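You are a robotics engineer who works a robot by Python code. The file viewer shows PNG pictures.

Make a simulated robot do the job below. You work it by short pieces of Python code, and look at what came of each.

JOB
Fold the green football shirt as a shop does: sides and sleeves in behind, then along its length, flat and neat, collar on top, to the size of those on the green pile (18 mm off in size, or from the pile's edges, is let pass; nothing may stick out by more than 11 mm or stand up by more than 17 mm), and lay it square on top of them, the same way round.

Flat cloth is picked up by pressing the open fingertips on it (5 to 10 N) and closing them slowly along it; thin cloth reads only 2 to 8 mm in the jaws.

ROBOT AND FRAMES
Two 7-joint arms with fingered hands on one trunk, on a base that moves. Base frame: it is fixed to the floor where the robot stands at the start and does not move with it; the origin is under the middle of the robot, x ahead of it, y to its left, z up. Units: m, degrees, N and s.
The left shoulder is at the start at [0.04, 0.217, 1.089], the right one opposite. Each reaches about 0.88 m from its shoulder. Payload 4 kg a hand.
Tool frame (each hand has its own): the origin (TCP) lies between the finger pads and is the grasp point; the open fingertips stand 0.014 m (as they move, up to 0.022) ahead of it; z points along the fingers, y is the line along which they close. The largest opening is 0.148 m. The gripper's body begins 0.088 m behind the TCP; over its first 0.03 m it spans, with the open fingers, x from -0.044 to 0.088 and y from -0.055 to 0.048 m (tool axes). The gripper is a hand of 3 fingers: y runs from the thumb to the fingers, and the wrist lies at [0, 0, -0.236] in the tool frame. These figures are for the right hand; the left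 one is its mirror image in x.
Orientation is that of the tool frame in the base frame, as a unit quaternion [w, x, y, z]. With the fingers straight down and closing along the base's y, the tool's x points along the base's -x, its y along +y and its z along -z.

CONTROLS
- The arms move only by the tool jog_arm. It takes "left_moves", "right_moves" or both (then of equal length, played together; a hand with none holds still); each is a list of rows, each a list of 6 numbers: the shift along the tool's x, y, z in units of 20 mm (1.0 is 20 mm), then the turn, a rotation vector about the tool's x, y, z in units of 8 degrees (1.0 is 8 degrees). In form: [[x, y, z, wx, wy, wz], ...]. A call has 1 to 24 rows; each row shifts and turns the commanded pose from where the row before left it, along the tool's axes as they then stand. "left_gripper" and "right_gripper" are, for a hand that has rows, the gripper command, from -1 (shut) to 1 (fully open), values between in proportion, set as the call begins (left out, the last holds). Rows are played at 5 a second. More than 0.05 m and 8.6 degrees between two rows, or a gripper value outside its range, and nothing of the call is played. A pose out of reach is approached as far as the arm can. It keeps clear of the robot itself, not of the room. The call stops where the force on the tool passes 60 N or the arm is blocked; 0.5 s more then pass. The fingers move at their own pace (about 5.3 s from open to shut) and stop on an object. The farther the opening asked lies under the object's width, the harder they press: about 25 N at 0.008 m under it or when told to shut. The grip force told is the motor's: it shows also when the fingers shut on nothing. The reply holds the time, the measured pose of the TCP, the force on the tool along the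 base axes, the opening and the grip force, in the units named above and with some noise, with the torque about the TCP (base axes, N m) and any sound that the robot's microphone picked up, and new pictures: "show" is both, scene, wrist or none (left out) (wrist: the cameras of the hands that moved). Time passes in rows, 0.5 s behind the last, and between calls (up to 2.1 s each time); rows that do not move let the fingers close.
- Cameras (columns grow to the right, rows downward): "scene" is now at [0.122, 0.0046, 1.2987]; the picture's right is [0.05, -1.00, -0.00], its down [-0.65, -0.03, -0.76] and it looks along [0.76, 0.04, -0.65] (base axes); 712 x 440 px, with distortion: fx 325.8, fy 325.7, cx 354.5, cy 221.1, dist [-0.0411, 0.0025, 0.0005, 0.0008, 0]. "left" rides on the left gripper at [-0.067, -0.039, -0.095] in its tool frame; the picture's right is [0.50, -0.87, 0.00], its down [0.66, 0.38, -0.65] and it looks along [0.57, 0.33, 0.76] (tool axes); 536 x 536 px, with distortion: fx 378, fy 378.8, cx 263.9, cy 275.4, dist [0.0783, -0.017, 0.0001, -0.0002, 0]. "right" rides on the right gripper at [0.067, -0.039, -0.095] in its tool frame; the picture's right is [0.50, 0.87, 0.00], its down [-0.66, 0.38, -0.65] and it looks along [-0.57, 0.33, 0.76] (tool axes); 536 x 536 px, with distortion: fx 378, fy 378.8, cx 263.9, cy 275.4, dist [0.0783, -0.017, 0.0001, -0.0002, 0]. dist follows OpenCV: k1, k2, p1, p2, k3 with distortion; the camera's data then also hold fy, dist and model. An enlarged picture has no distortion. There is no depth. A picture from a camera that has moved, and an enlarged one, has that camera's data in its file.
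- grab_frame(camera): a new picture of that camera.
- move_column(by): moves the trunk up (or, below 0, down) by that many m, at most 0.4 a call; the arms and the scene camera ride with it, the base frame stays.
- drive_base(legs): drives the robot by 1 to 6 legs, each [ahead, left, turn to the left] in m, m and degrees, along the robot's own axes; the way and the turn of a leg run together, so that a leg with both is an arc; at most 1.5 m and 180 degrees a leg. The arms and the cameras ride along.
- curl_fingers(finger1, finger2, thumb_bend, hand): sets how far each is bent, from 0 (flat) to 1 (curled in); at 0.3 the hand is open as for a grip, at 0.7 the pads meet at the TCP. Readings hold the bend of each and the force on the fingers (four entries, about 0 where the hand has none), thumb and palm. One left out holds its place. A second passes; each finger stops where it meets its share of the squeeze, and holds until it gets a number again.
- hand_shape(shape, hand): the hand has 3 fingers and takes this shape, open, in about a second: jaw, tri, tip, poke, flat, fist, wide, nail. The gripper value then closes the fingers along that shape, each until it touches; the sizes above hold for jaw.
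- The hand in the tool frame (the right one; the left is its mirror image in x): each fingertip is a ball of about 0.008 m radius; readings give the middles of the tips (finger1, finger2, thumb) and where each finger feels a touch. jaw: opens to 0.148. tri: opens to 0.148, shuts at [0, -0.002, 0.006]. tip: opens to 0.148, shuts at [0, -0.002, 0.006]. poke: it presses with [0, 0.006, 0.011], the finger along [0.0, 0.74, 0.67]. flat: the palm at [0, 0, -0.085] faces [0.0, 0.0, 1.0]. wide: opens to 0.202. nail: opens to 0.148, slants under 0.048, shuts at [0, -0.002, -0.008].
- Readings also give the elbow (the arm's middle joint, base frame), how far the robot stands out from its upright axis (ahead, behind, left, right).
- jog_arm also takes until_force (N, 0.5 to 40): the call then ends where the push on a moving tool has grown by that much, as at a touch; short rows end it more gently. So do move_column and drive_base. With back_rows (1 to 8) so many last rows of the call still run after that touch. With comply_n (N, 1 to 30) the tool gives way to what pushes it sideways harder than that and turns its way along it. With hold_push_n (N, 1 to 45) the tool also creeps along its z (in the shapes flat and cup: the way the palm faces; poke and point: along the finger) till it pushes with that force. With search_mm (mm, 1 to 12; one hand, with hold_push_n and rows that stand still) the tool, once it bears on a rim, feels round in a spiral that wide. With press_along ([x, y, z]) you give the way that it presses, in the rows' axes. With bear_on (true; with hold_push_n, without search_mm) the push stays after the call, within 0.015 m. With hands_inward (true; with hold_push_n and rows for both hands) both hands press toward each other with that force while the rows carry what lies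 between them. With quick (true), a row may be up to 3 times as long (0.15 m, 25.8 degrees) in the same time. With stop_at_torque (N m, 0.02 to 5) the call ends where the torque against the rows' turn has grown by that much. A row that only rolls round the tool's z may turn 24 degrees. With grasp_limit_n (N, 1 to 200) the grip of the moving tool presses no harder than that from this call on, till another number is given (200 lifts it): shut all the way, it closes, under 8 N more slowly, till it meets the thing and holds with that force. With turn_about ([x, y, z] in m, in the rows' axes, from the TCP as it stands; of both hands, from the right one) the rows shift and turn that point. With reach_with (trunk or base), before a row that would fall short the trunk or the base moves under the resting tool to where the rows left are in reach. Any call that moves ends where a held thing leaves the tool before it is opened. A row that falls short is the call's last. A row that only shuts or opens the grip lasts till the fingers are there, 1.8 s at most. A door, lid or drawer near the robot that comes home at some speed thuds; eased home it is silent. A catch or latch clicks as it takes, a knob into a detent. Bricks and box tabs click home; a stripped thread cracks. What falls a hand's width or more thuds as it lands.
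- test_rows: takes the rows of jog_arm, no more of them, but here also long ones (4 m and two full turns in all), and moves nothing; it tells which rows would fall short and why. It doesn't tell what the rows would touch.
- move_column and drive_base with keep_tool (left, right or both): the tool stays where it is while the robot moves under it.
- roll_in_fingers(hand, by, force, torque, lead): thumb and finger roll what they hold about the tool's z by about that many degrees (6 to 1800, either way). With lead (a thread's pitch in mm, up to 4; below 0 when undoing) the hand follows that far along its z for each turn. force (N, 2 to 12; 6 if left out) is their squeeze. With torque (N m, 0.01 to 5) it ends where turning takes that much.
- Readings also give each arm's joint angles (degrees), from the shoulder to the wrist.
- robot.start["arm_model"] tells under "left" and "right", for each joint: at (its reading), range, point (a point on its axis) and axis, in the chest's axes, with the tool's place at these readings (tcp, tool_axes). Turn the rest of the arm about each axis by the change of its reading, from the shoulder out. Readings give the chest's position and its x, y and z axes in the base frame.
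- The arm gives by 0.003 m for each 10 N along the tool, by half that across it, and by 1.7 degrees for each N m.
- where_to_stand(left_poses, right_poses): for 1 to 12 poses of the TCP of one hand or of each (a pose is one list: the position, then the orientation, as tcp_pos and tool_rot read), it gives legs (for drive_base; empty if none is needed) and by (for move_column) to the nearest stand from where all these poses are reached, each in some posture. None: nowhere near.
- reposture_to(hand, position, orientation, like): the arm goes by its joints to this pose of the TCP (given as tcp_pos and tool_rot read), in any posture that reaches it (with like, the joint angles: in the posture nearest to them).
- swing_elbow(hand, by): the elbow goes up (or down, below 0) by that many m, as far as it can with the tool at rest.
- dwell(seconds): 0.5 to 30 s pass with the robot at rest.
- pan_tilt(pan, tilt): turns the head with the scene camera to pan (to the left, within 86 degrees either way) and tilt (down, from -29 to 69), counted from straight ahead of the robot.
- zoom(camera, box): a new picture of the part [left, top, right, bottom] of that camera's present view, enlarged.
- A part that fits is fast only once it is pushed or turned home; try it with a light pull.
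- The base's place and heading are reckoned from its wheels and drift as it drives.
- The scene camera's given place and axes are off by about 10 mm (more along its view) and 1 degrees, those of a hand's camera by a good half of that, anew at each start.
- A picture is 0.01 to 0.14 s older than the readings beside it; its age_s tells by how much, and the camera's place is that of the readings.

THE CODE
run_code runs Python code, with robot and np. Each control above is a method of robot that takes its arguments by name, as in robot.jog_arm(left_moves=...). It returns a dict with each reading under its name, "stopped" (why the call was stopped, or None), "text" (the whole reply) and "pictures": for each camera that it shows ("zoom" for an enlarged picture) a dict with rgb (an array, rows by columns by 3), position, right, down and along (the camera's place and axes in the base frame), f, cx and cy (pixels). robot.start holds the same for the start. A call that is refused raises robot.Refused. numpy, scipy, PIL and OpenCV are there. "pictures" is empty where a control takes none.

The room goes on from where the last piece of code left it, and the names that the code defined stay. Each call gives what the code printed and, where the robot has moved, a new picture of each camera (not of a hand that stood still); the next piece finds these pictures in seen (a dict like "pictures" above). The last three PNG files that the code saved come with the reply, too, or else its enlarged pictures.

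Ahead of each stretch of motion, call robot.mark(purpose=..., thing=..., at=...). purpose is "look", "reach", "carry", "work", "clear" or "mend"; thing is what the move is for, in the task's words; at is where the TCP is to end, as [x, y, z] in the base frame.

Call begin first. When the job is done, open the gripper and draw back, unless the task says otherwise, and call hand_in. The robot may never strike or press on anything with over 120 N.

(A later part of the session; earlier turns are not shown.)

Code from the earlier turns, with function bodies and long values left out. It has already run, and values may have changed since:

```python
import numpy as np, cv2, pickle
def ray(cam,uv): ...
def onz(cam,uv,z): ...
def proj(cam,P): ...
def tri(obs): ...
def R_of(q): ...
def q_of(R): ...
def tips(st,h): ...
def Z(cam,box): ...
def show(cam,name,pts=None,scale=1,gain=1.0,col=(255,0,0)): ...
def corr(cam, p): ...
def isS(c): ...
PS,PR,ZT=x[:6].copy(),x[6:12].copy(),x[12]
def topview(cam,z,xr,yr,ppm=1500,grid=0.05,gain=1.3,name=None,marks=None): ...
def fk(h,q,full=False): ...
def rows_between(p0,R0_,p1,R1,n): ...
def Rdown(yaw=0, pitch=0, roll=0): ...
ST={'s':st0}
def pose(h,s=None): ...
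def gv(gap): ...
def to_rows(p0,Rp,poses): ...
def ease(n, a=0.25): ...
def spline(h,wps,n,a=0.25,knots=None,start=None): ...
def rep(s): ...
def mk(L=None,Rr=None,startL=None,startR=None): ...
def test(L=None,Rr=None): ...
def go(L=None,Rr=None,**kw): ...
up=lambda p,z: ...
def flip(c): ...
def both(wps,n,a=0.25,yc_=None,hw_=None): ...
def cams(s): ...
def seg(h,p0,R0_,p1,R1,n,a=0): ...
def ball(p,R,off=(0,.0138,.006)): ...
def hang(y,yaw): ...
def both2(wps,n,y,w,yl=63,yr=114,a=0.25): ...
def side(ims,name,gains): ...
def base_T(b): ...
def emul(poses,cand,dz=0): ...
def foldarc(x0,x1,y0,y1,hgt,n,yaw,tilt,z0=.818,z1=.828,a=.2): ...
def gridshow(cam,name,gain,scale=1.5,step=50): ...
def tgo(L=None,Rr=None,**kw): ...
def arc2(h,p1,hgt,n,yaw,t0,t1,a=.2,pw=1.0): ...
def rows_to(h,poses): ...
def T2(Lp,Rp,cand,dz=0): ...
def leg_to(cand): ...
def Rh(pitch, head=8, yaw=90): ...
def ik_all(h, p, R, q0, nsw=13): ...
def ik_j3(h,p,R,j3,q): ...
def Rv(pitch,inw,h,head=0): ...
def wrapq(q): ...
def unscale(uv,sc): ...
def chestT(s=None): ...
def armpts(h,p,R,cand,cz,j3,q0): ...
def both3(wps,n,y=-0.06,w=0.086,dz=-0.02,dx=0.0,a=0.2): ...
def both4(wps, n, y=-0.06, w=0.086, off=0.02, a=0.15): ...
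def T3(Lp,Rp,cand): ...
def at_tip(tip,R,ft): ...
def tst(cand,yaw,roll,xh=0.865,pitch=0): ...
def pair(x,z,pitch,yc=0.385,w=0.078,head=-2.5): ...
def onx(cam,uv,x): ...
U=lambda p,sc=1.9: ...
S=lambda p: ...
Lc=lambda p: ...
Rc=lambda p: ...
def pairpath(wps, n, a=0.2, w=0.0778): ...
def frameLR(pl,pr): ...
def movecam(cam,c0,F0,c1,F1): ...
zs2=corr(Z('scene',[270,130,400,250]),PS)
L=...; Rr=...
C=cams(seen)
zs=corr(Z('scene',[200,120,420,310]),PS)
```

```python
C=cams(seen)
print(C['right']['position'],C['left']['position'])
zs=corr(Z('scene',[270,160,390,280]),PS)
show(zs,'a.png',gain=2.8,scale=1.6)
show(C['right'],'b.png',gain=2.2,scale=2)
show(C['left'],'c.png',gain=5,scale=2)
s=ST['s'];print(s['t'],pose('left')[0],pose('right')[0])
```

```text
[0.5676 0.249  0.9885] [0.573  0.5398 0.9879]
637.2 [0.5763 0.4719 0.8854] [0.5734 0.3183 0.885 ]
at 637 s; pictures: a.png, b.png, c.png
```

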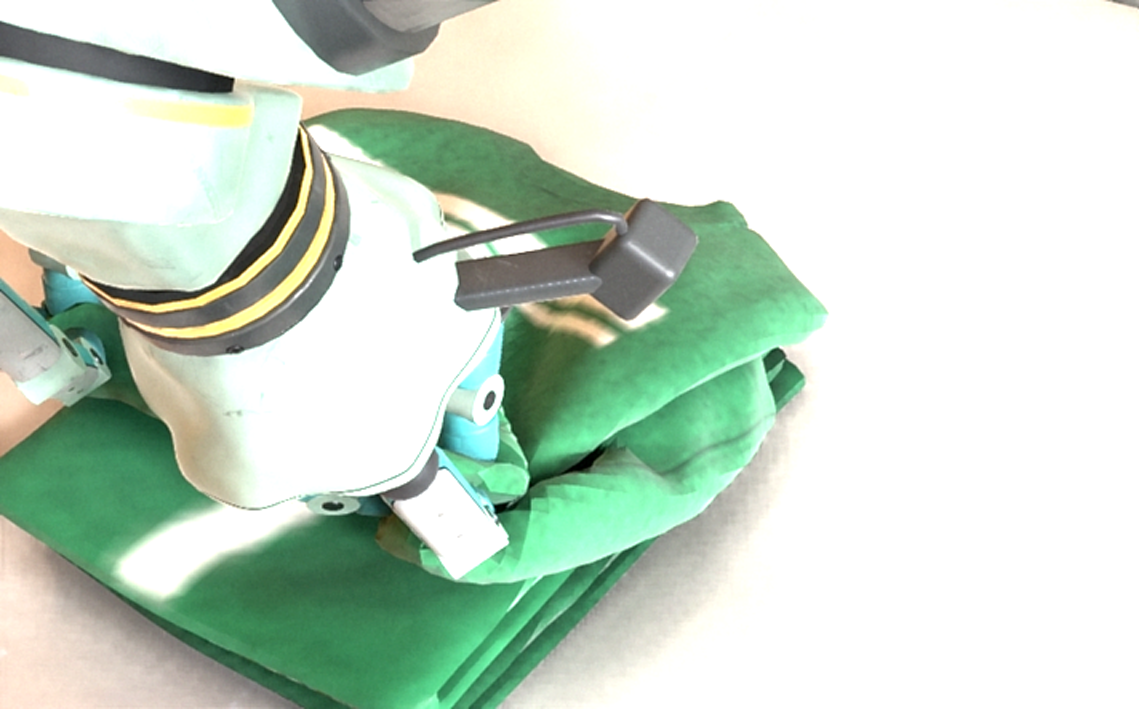

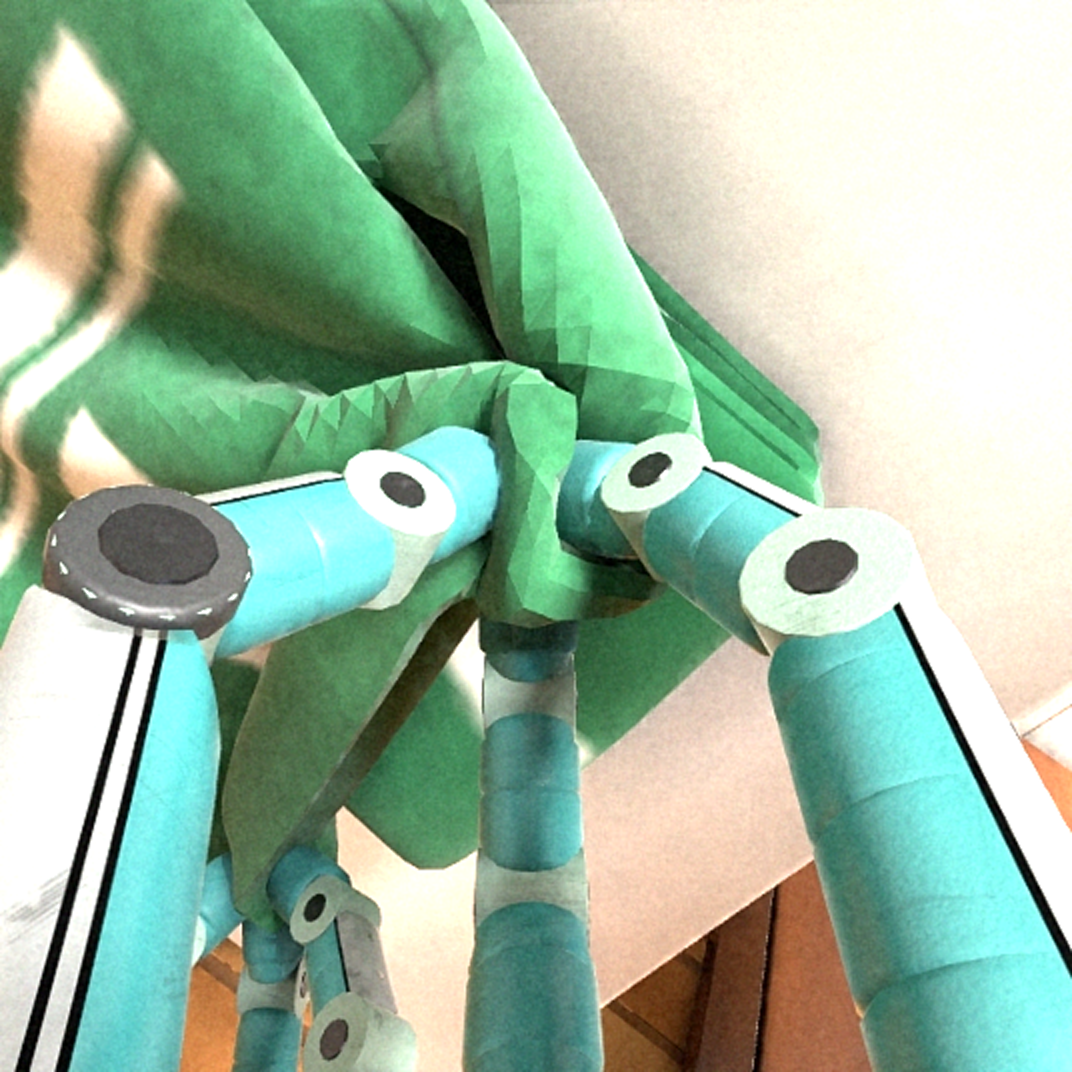

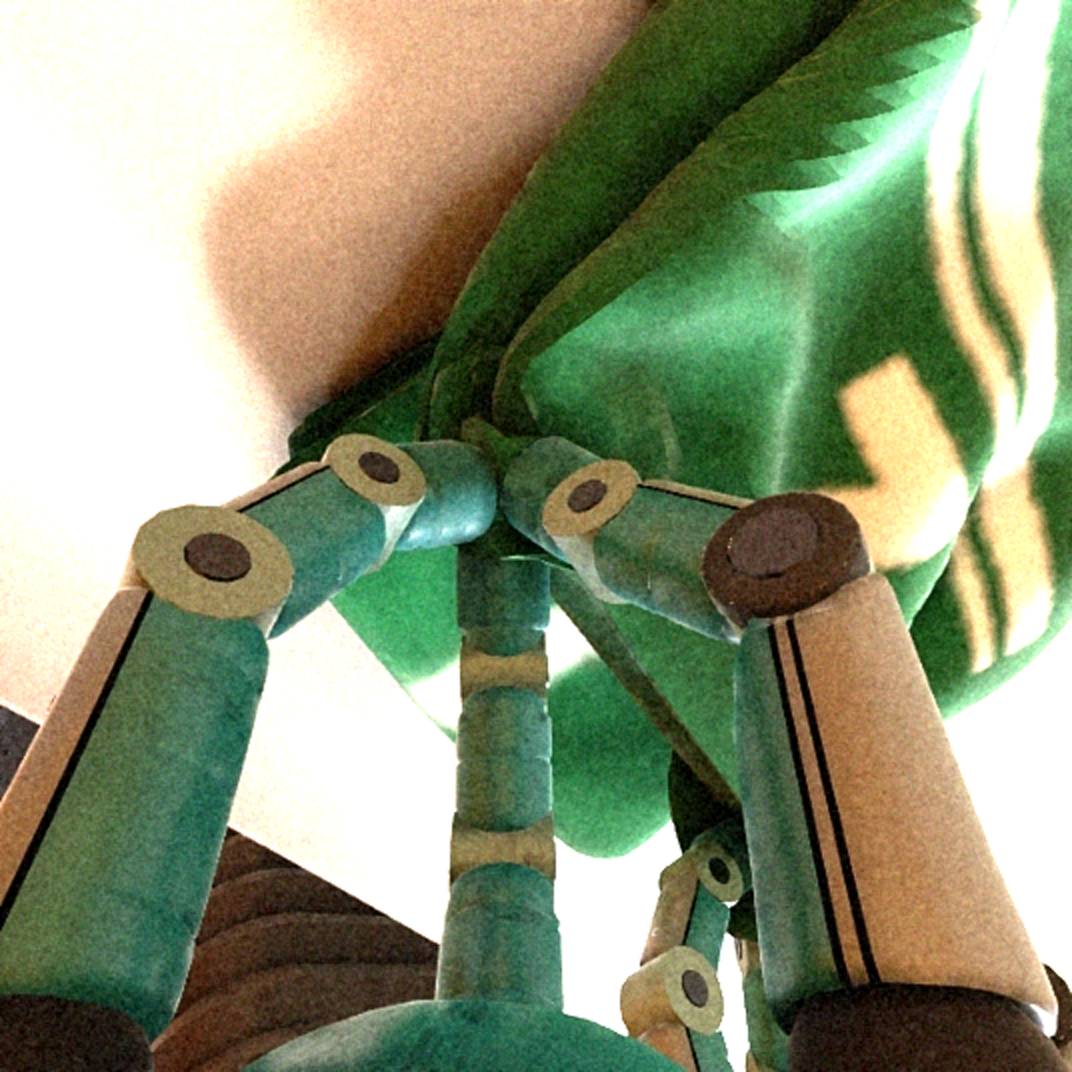

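```python
PILE=np.array([[0.526,0.297],[0.738,0.288],[0.766,0.331],[0.75,0.378],[0.767,0.425],[0.75,0.483],[0.533,0.487]])
for nm,uv in [('r shoulder',(828,315)),('r collar',(730,203)),('l collar',(530,147)),('l shoulder',(345,110)),('hem r',(772,420)),('hem r far',(755,357)),('hem r mid',(690,520)),('hem r near',(530,578))]:
    print(nm,[onz(zs,unscale(uv,1.6),z).round(3)[0] for z in (0.84,0.86,0.88)])
topview(zs,0.86,(0.5,0.85),(0.22,0.55),ppm=2400,gain=2.8,name='a.png',marks=PILE)
topview(C['right'],0.86,(0.5,0.85),(0.22,0.55),ppm=2400,gain=2.2,name='b.png',marks=PILE)
topview(C['left'],0.86,(0.5,0.85),(0.22,0.55),ppm=2400,gain=5,name='c.png',marks=PILE)
```

```text
r shoulder [array([0.745, 0.267, 0.84 ]), array([0.724, 0.258, 0.86 ]), array([0.702, 0.249, 0.88 ])]
r collar [array([0.788, 0.329, 0.84 ]), array([0.765, 0.317, 0.86 ]), array([0.742, 0.306, 0.88 ])]
l collar [array([0.784, 0.418, 0.84 ]), array([0.761, 0.402, 0.86 ]), array([0.738, 0.387, 0.88 ])]
l shoulder [array([0.771, 0.5  , 0.84 ]), array([0.749, 0.481, 0.86 ]), array([0.726, 0.462, 0.88 ])]
hem r [array([0.686, 0.261, 0.84 ]), array([0.667, 0.252, 0.86 ]), array([0.649, 0.244, 0.88 ])]
hem r far [array([0.712, 0.28 , 0.84 ]), array([0.692, 0.271, 0.86 ]), array([0.673, 0.261, 0.88 ])]
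hem r mid [array([0.632, 0.264, 0.84 ]), array([0.615, 0.256, 0.86 ]), array([0.599, 0.247, 0.88 ])]
hem r near [array([0.586, 0.298, 0.84 ]), array([0.572, 0.288, 0.86 ]), array([0.558, 0.277, 0.88 ])]
at 637 s; pictures: a.png, b.png, c.png
```

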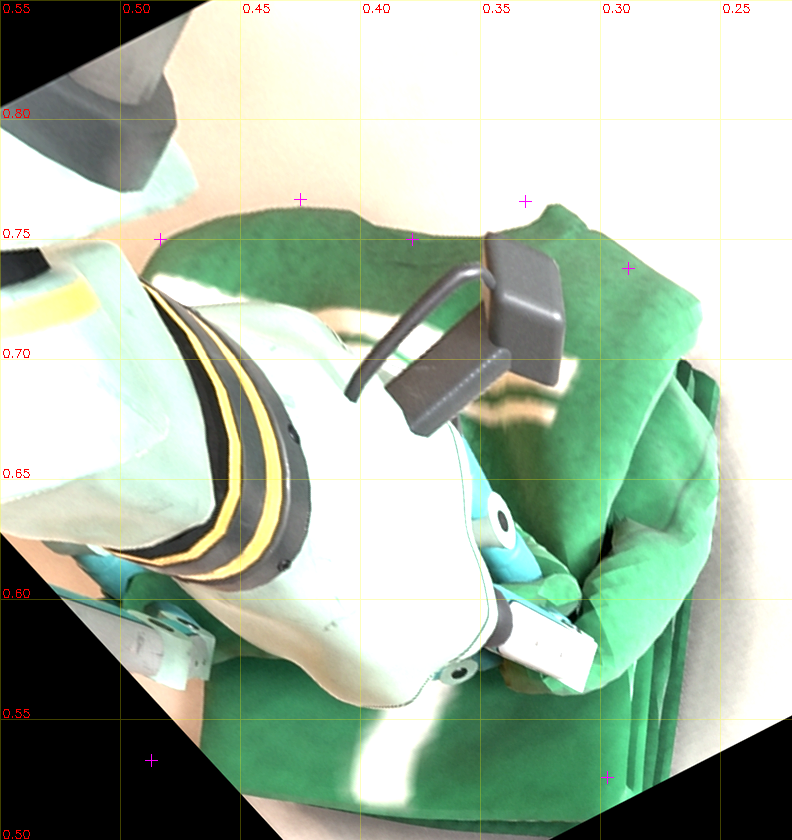

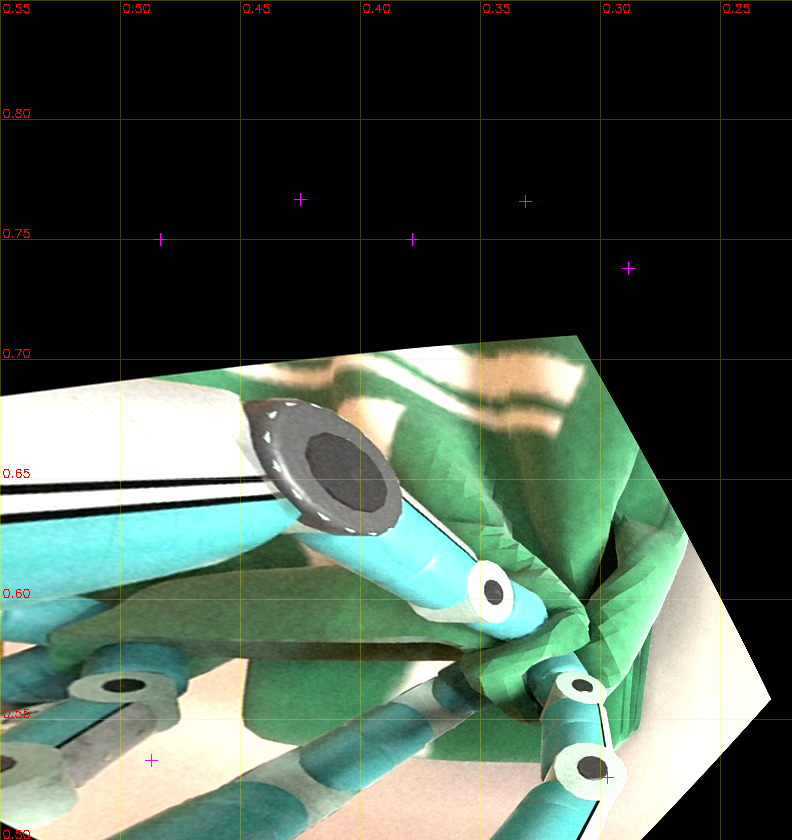

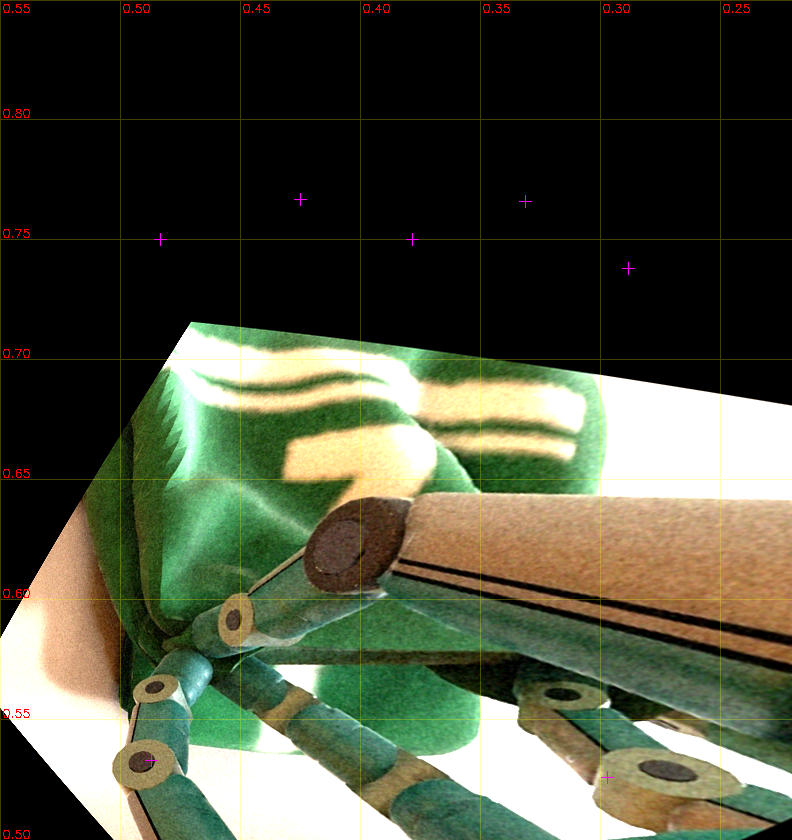

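```python
robot.mark(purpose='carry',thing='folded green shirt onto the green pile',at=[0.541,0.395,0.867])
L,Rr=pairpath([(0.555,0.875,22,0.395,-1.5),(0.541,0.867,20,0.395,-2)],6,a=0.25)
s=tgo(L,Rr,show='both')
C=cams(s['pictures'])
zs=corr(Z('scene',[230,160,390,300]),PS)
show(zs,'a.png',gain=2.8,scale=1.5)
topview(zs,0.86,(0.48,0.83),(0.22,0.55),ppm=2400,gain=2.8,name='b.png',marks=PILE)
print(tips(s,'left'),tips(s,'right'))
```

```text
t 639.0 stopped None base [0.1571, 0.0155, 25.9] chest z 1.0921
left [0.5444, 0.4729, 0.8675] z [ 0.34 -0.01 -0.94] y [-0.94  0.03 -0.34] F [2.6, -3.6, 0.3] gap 0.0057 gf 25.0 ff [0.1, 0.0, 0.0, 0.0, 0.0, 0.1] q [111.7, 48.4, -121.7, 107.0, -108.0, 63.0, 12.9] elb [0.21, 0.566, 1.175]
right [0.5385, 0.3172, 0.8679] z [ 0.34 -0.01 -0.94] y [-0.94  0.03 -0.34] F [3.9, 2.9, 4.7] gap 0.0132 gf 25.0 ff [0.0, 0.0, 0.0, 0.0, 0.1, 0.0] q [108.1, -11.0, -111.3, 88.7, -115.9, 92.8, 98.2] elb [0.552, 0.074, 1.192]
[[0.5418 0.4795 0.861 ]
 [0.5411 0.4627 0.8596]
 [0.5536 0.4723 0.8656]] [[0.5363 0.3115 0.8622]
 [0.5349 0.3294 0.8623]
 [0.5513 0.3169 0.8678]]
at 639 s; pictures: scene, right, left, a.png, b.png
```

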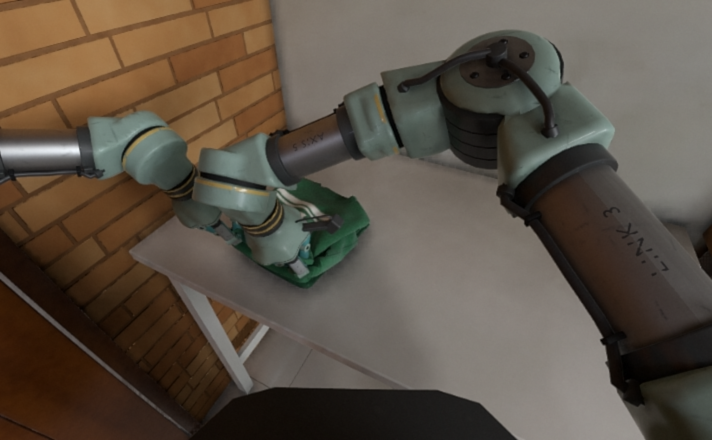

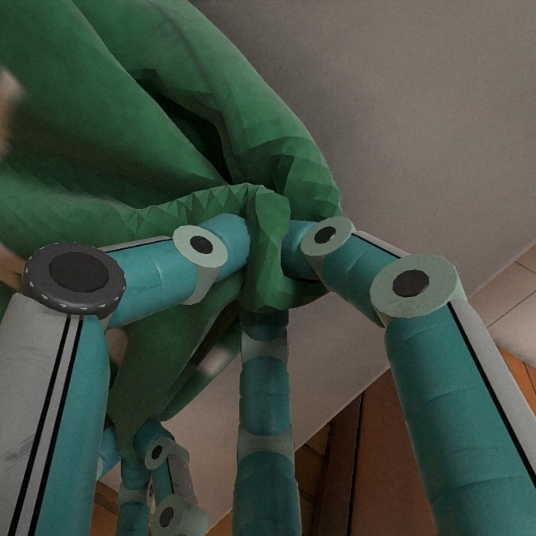

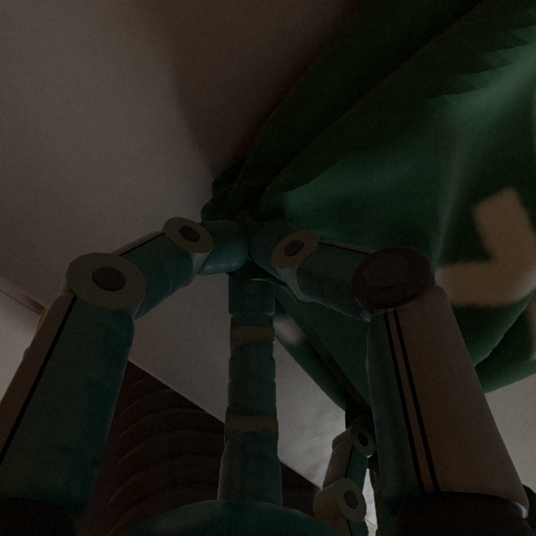

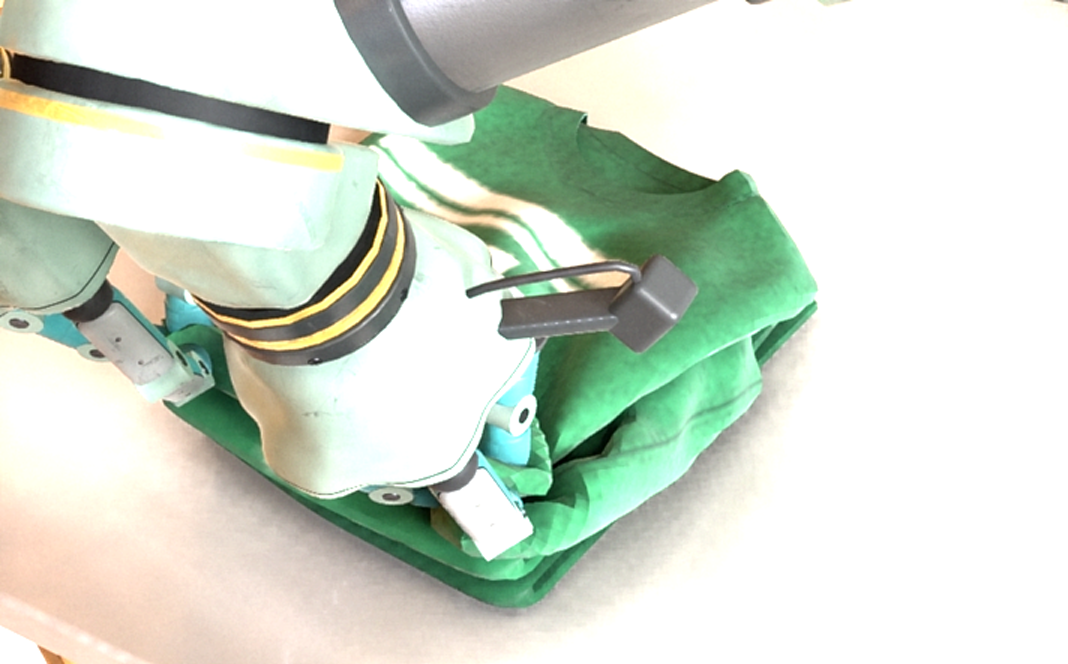

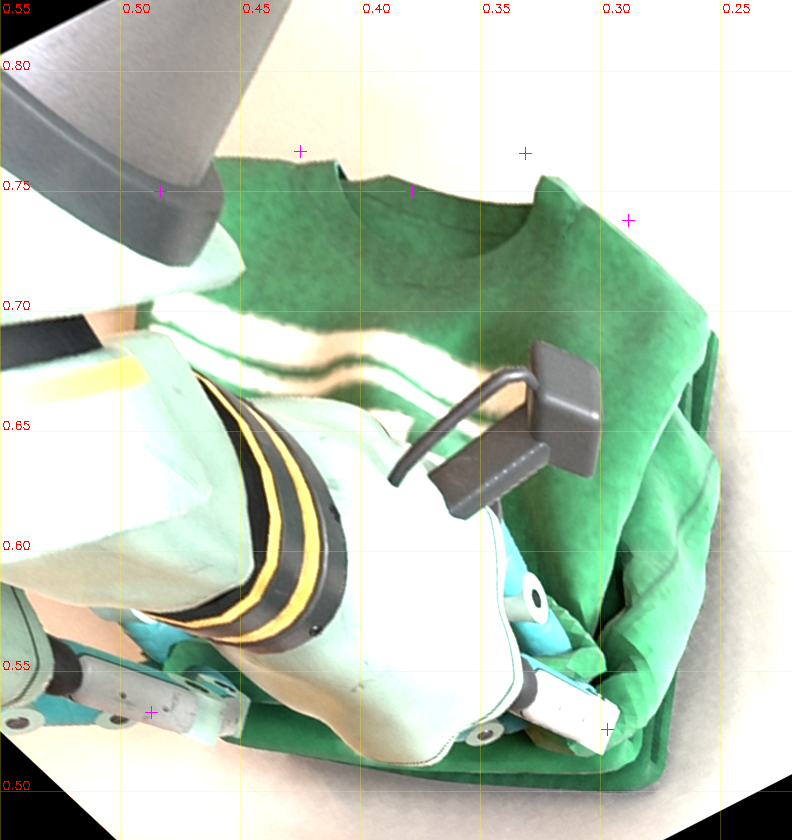

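```python
robot.mark(purpose='clear',thing='folded green shirt on the pile',at=[0.60,0.25,1.02])
pl,Rl=pose('left');pr,Rr_=pose('right')
L=[(pl,Rl)]*4+[(up(pl,0.001*k*k) if False else pl+np.array([0,0,0.0012*k*k]),Rl) for k in range(1,5)]
Rr=[(pr,Rr_)]*4+[(pr+np.array([0,0,0.0012*k*k]),Rr_) for k in range(1,5)]
L+=spline('left',[(pl+[0.003,0.003,0.06],Rl),(np.array([0.60,0.50,1.02]),Rh(32,-2))],10,a=0.2,start=L[-1])
Rr+=spline('right',[(pr+[0.003,-0.003,0.06],Rr_),(np.array([0.60,0.24,1.02]),Rh(32,-2))],10,a=0.2,start=Rr[-1])
test(L,Rr)
print(gv(0.04))
s=tgo(L,Rr,left_gripper=gv(0.04),right_gripper=gv(0.04),show='both')
C=cams(s['pictures'])
zs=corr(Z('scene',[220,160,390,305]),PS)
show(zs,'a.png',gain=2.8,scale=1.5)
show(C['right'],'b.png',gain=2.2,scale=2)
show(C['left'],'c.png',gain=5,scale=2)
```

```text
every row is in reach
left fingertips at the last pose, as now bent (base frame): [[0.598, 0.506, 1.013], [0.597, 0.49, 1.012], [0.609, 0.499, 1.02]]
right fingertips at the last pose, as now bent (base frame): [[0.6, 0.234, 1.013], [0.598, 0.251, 1.013], [0.613, 0.239, 1.022]]
-0.45945945945945943
t 644.5 stopped None base [0.1571, 0.0155, 25.9] chest z 1.0912
left [0.6, 0.4998, 1.0196] z [ 0.53 -0.02 -0.85] y [-0.85  0.03 -0.53] F [1.4, -2.1, -2.1] gap 0.0405 gf 0.0 ff [0.0, 0.0, 0.0, 0.0, 0.1, 0.0] q [121.8, 47.6, -114.4, 95.8, -97.6, 67.5, -0.5] elb [0.198, 0.554, 1.222]
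right [0.6009, 0.2396, 1.0191] z [ 0.52 -0.02 -0.85] y [-0.85  0.03 -0.52] F [2.1, 1.6, 1.9] gap 0.04 gf 0.1 ff [0.0, 0.1, 0.1, 0.0, 0.0, 0.1] q [127.6, 1.5, -110.0, 100.8, -113.7, 100.1, 89.8] elb [0.547, -0.016, 1.307]
at 645 s; pictures: scene, right, left, a.png, b.png, c.png
```

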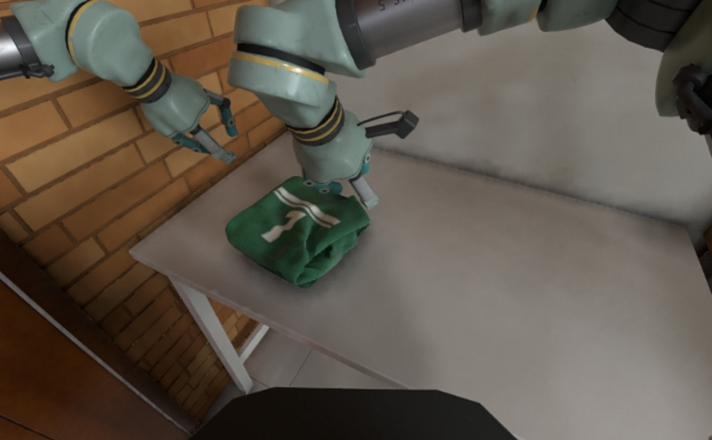

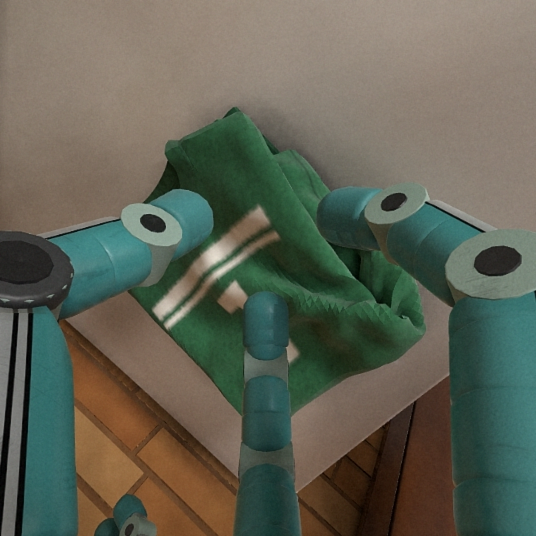

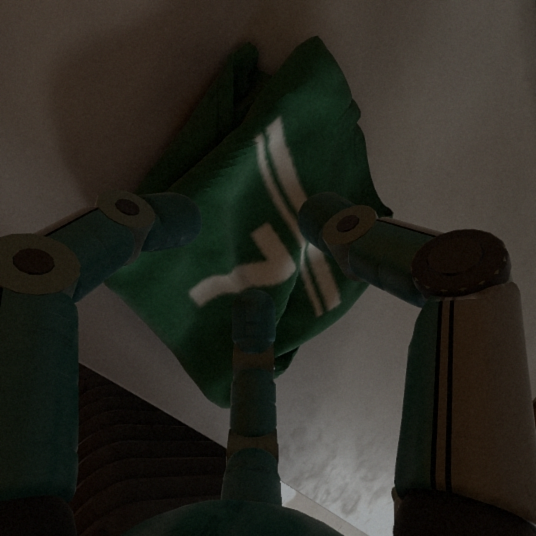

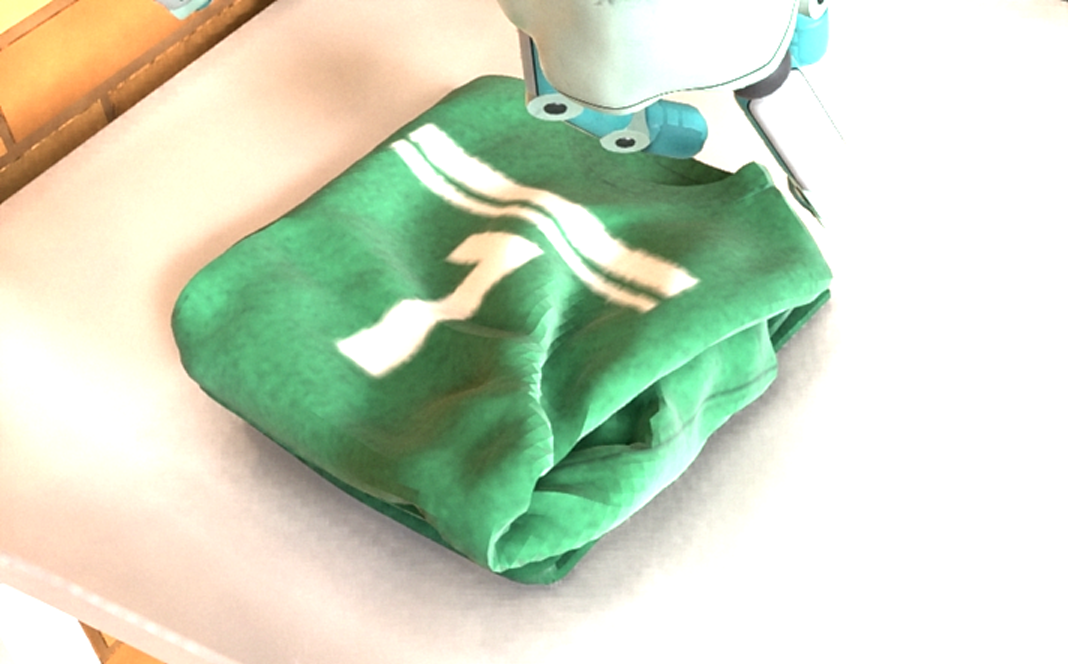

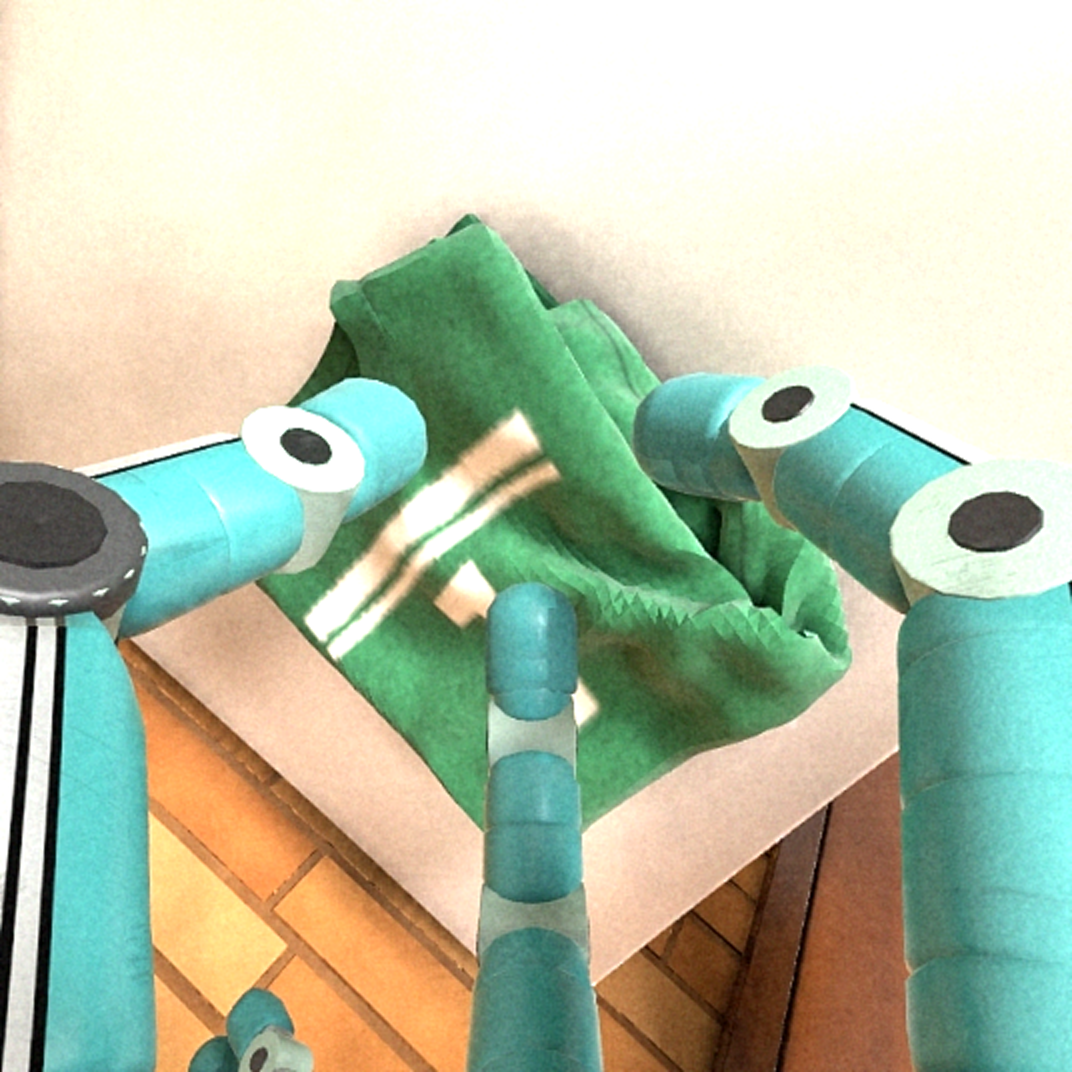

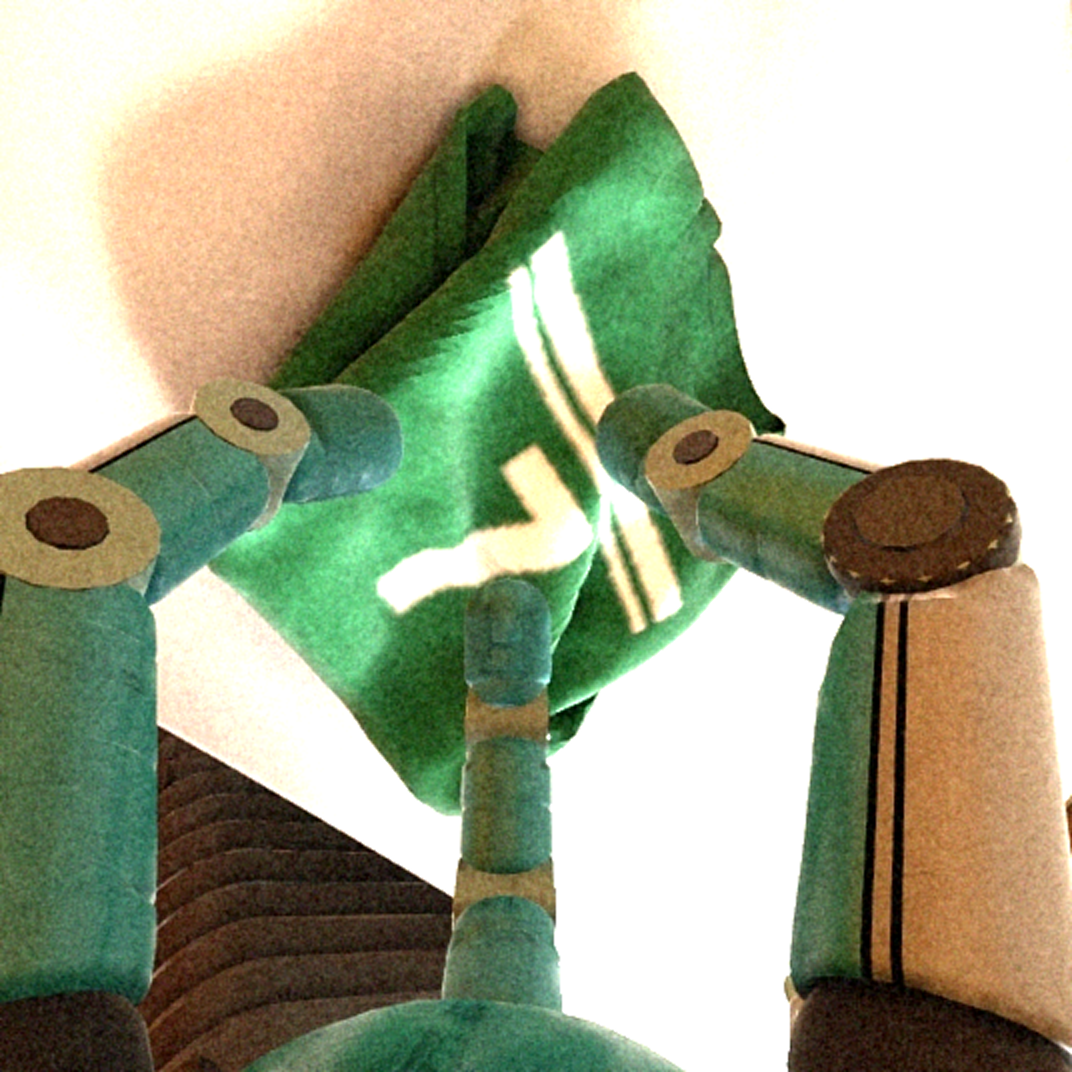

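```python
V1=dict(C);V1['zs']=zs
u=lambda p,sc:unscale(p,sc)
pts={'stripe R top':[(zs,u((697,281),1.5)),(C['right'],u((519,410),2)),(C['left'],u((682,604),2))],
'stripe L top':[(zs,u((430,123),1.5)),(C['right'],u((304,620),2)),(C['left'],u((559,231),2))],
'7 top left':[(zs,u((447,259),1.5)),(C['right'],u((434,602),2)),(C['left'],u((500,468),2))],
'7 foot L':[(zs,u((336,344),1.5)),(C['left'],u((376,582),2))],
'7 foot R':[(zs,u((377,376),1.5)),(C['right'],u((598,712),2)),(C['left'],u((400,613),2))],
'7 top R':[(zs,u((543,251),1.5)),(C['left'],u((591,530),2))],
'collar R':[(zs,u((755,164),1.5)),(C['right'],u((334,283),2)),(C['left'],u((783,428),2))],
'shoulder R':[(zs,u((831,275),1.5)),(C['right'],u((482,224),2))],
'hem R':[(zs,u((777,370),1.5)),(C['right'],u((585,301),2))],
'near R':[(zs,u((497,568),1.5)),(C['right'],u((848,662),2))],
'shoulder L':[(zs,u((483,76),1.5)),(C['left'],u((634,73),2))],
}
for k,v in pts.items():
    P,e=tri(v);print(k,P.round(3),e)
for nm,uv in [('hem L far',(500,87)),('hem L',(462,108)),('hem L mid',(350,280)),('hem L near',(272,385)),('near L',(212,565))]:
    print(nm,[onz(C['left'],u(uv,2),z).round(3)[0] for z in (0.82,0.84,0.86)])
topview(zs,0.865,(0.48,0.81),(0.22,0.56),ppm=2400,gain=2.8,name='a.png',marks=PILE)
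topview(C['right'],0.865,(0.48,0.81),(0.22,0.56),ppm=2400,gain=2.2,name='b.png',marks=PILE)
topview(C['left'],0.865,(0.48,0.81),(0.22,0.56),ppm=2400,gain=5,name='c.png',marks=PILE)
```

```text
stripe R top [0.661 0.302 0.865] [array([-1. ,  5.3]), array([-1.5,  1.5]), array([ 3. , -0.2])]
stripe L top [0.704 0.477 0.862] [array([-0.9,  4.5]), array([0.1, 1.7]), array([ 5.1, -2.1])]
7 top left [0.642 0.419 0.85 ] [array([ 4.8, -0.2]), array([8.5, 8.4]), array([ 8.6, -7.6])]
7 foot L [0.566 0.424 0.859] [array([-1.6,  1. ]), array([ 1.5, -0.3])]
7 foot R [0.562 0.402 0.852] [array([-2.3,  2.8]), array([-1.9, -0.8]), array([1.2, 1. ])]
7 top R [0.647 0.374 0.866] [array([-3.2,  3.3]), array([ 3.5, -0.5])]
collar R [0.762 0.322 0.849] [array([4.4, 7.3]), array([0.2, 7.4]), array([ 5.9, -1.7])]
shoulder R [0.716 0.261 0.845] [array([2.3, 0.8]), array([-0.7,  2.2])]
hem R [0.673 0.267 0.819] [array([1.4, 0.6]), array([-0.5,  1.2])]
near R [0.507 0.302 0.852] [array([-2. , -1.4]), array([ 1.3, -1.5])]
shoulder L [0.767 0.494 0.846] [array([-3.3,  4.3]), array([ 5.9, -1.6])]
hem L far [array([0.726, 0.518, 0.82 ]), array([0.717, 0.522, 0.84 ]), array([0.708, 0.525, 0.86 ])]
hem L [array([0.71 , 0.522, 0.82 ]), array([0.701, 0.525, 0.84 ]), array([0.693, 0.528, 0.86 ])]
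hem L mid [array([0.637, 0.504, 0.82 ]), array([0.634, 0.508, 0.84 ]), array([0.63 , 0.512, 0.86 ])]
hem L near [array([0.589, 0.495, 0.82 ]), array([0.589, 0.499, 0.84 ]), array([0.589, 0.504, 0.86 ])]
near L [array([0.523, 0.459, 0.82 ]), array([0.528, 0.466, 0.84 ]), array([0.532, 0.473, 0.86 ])]
at 645 s; pictures: a.png, b.png, c.png
```

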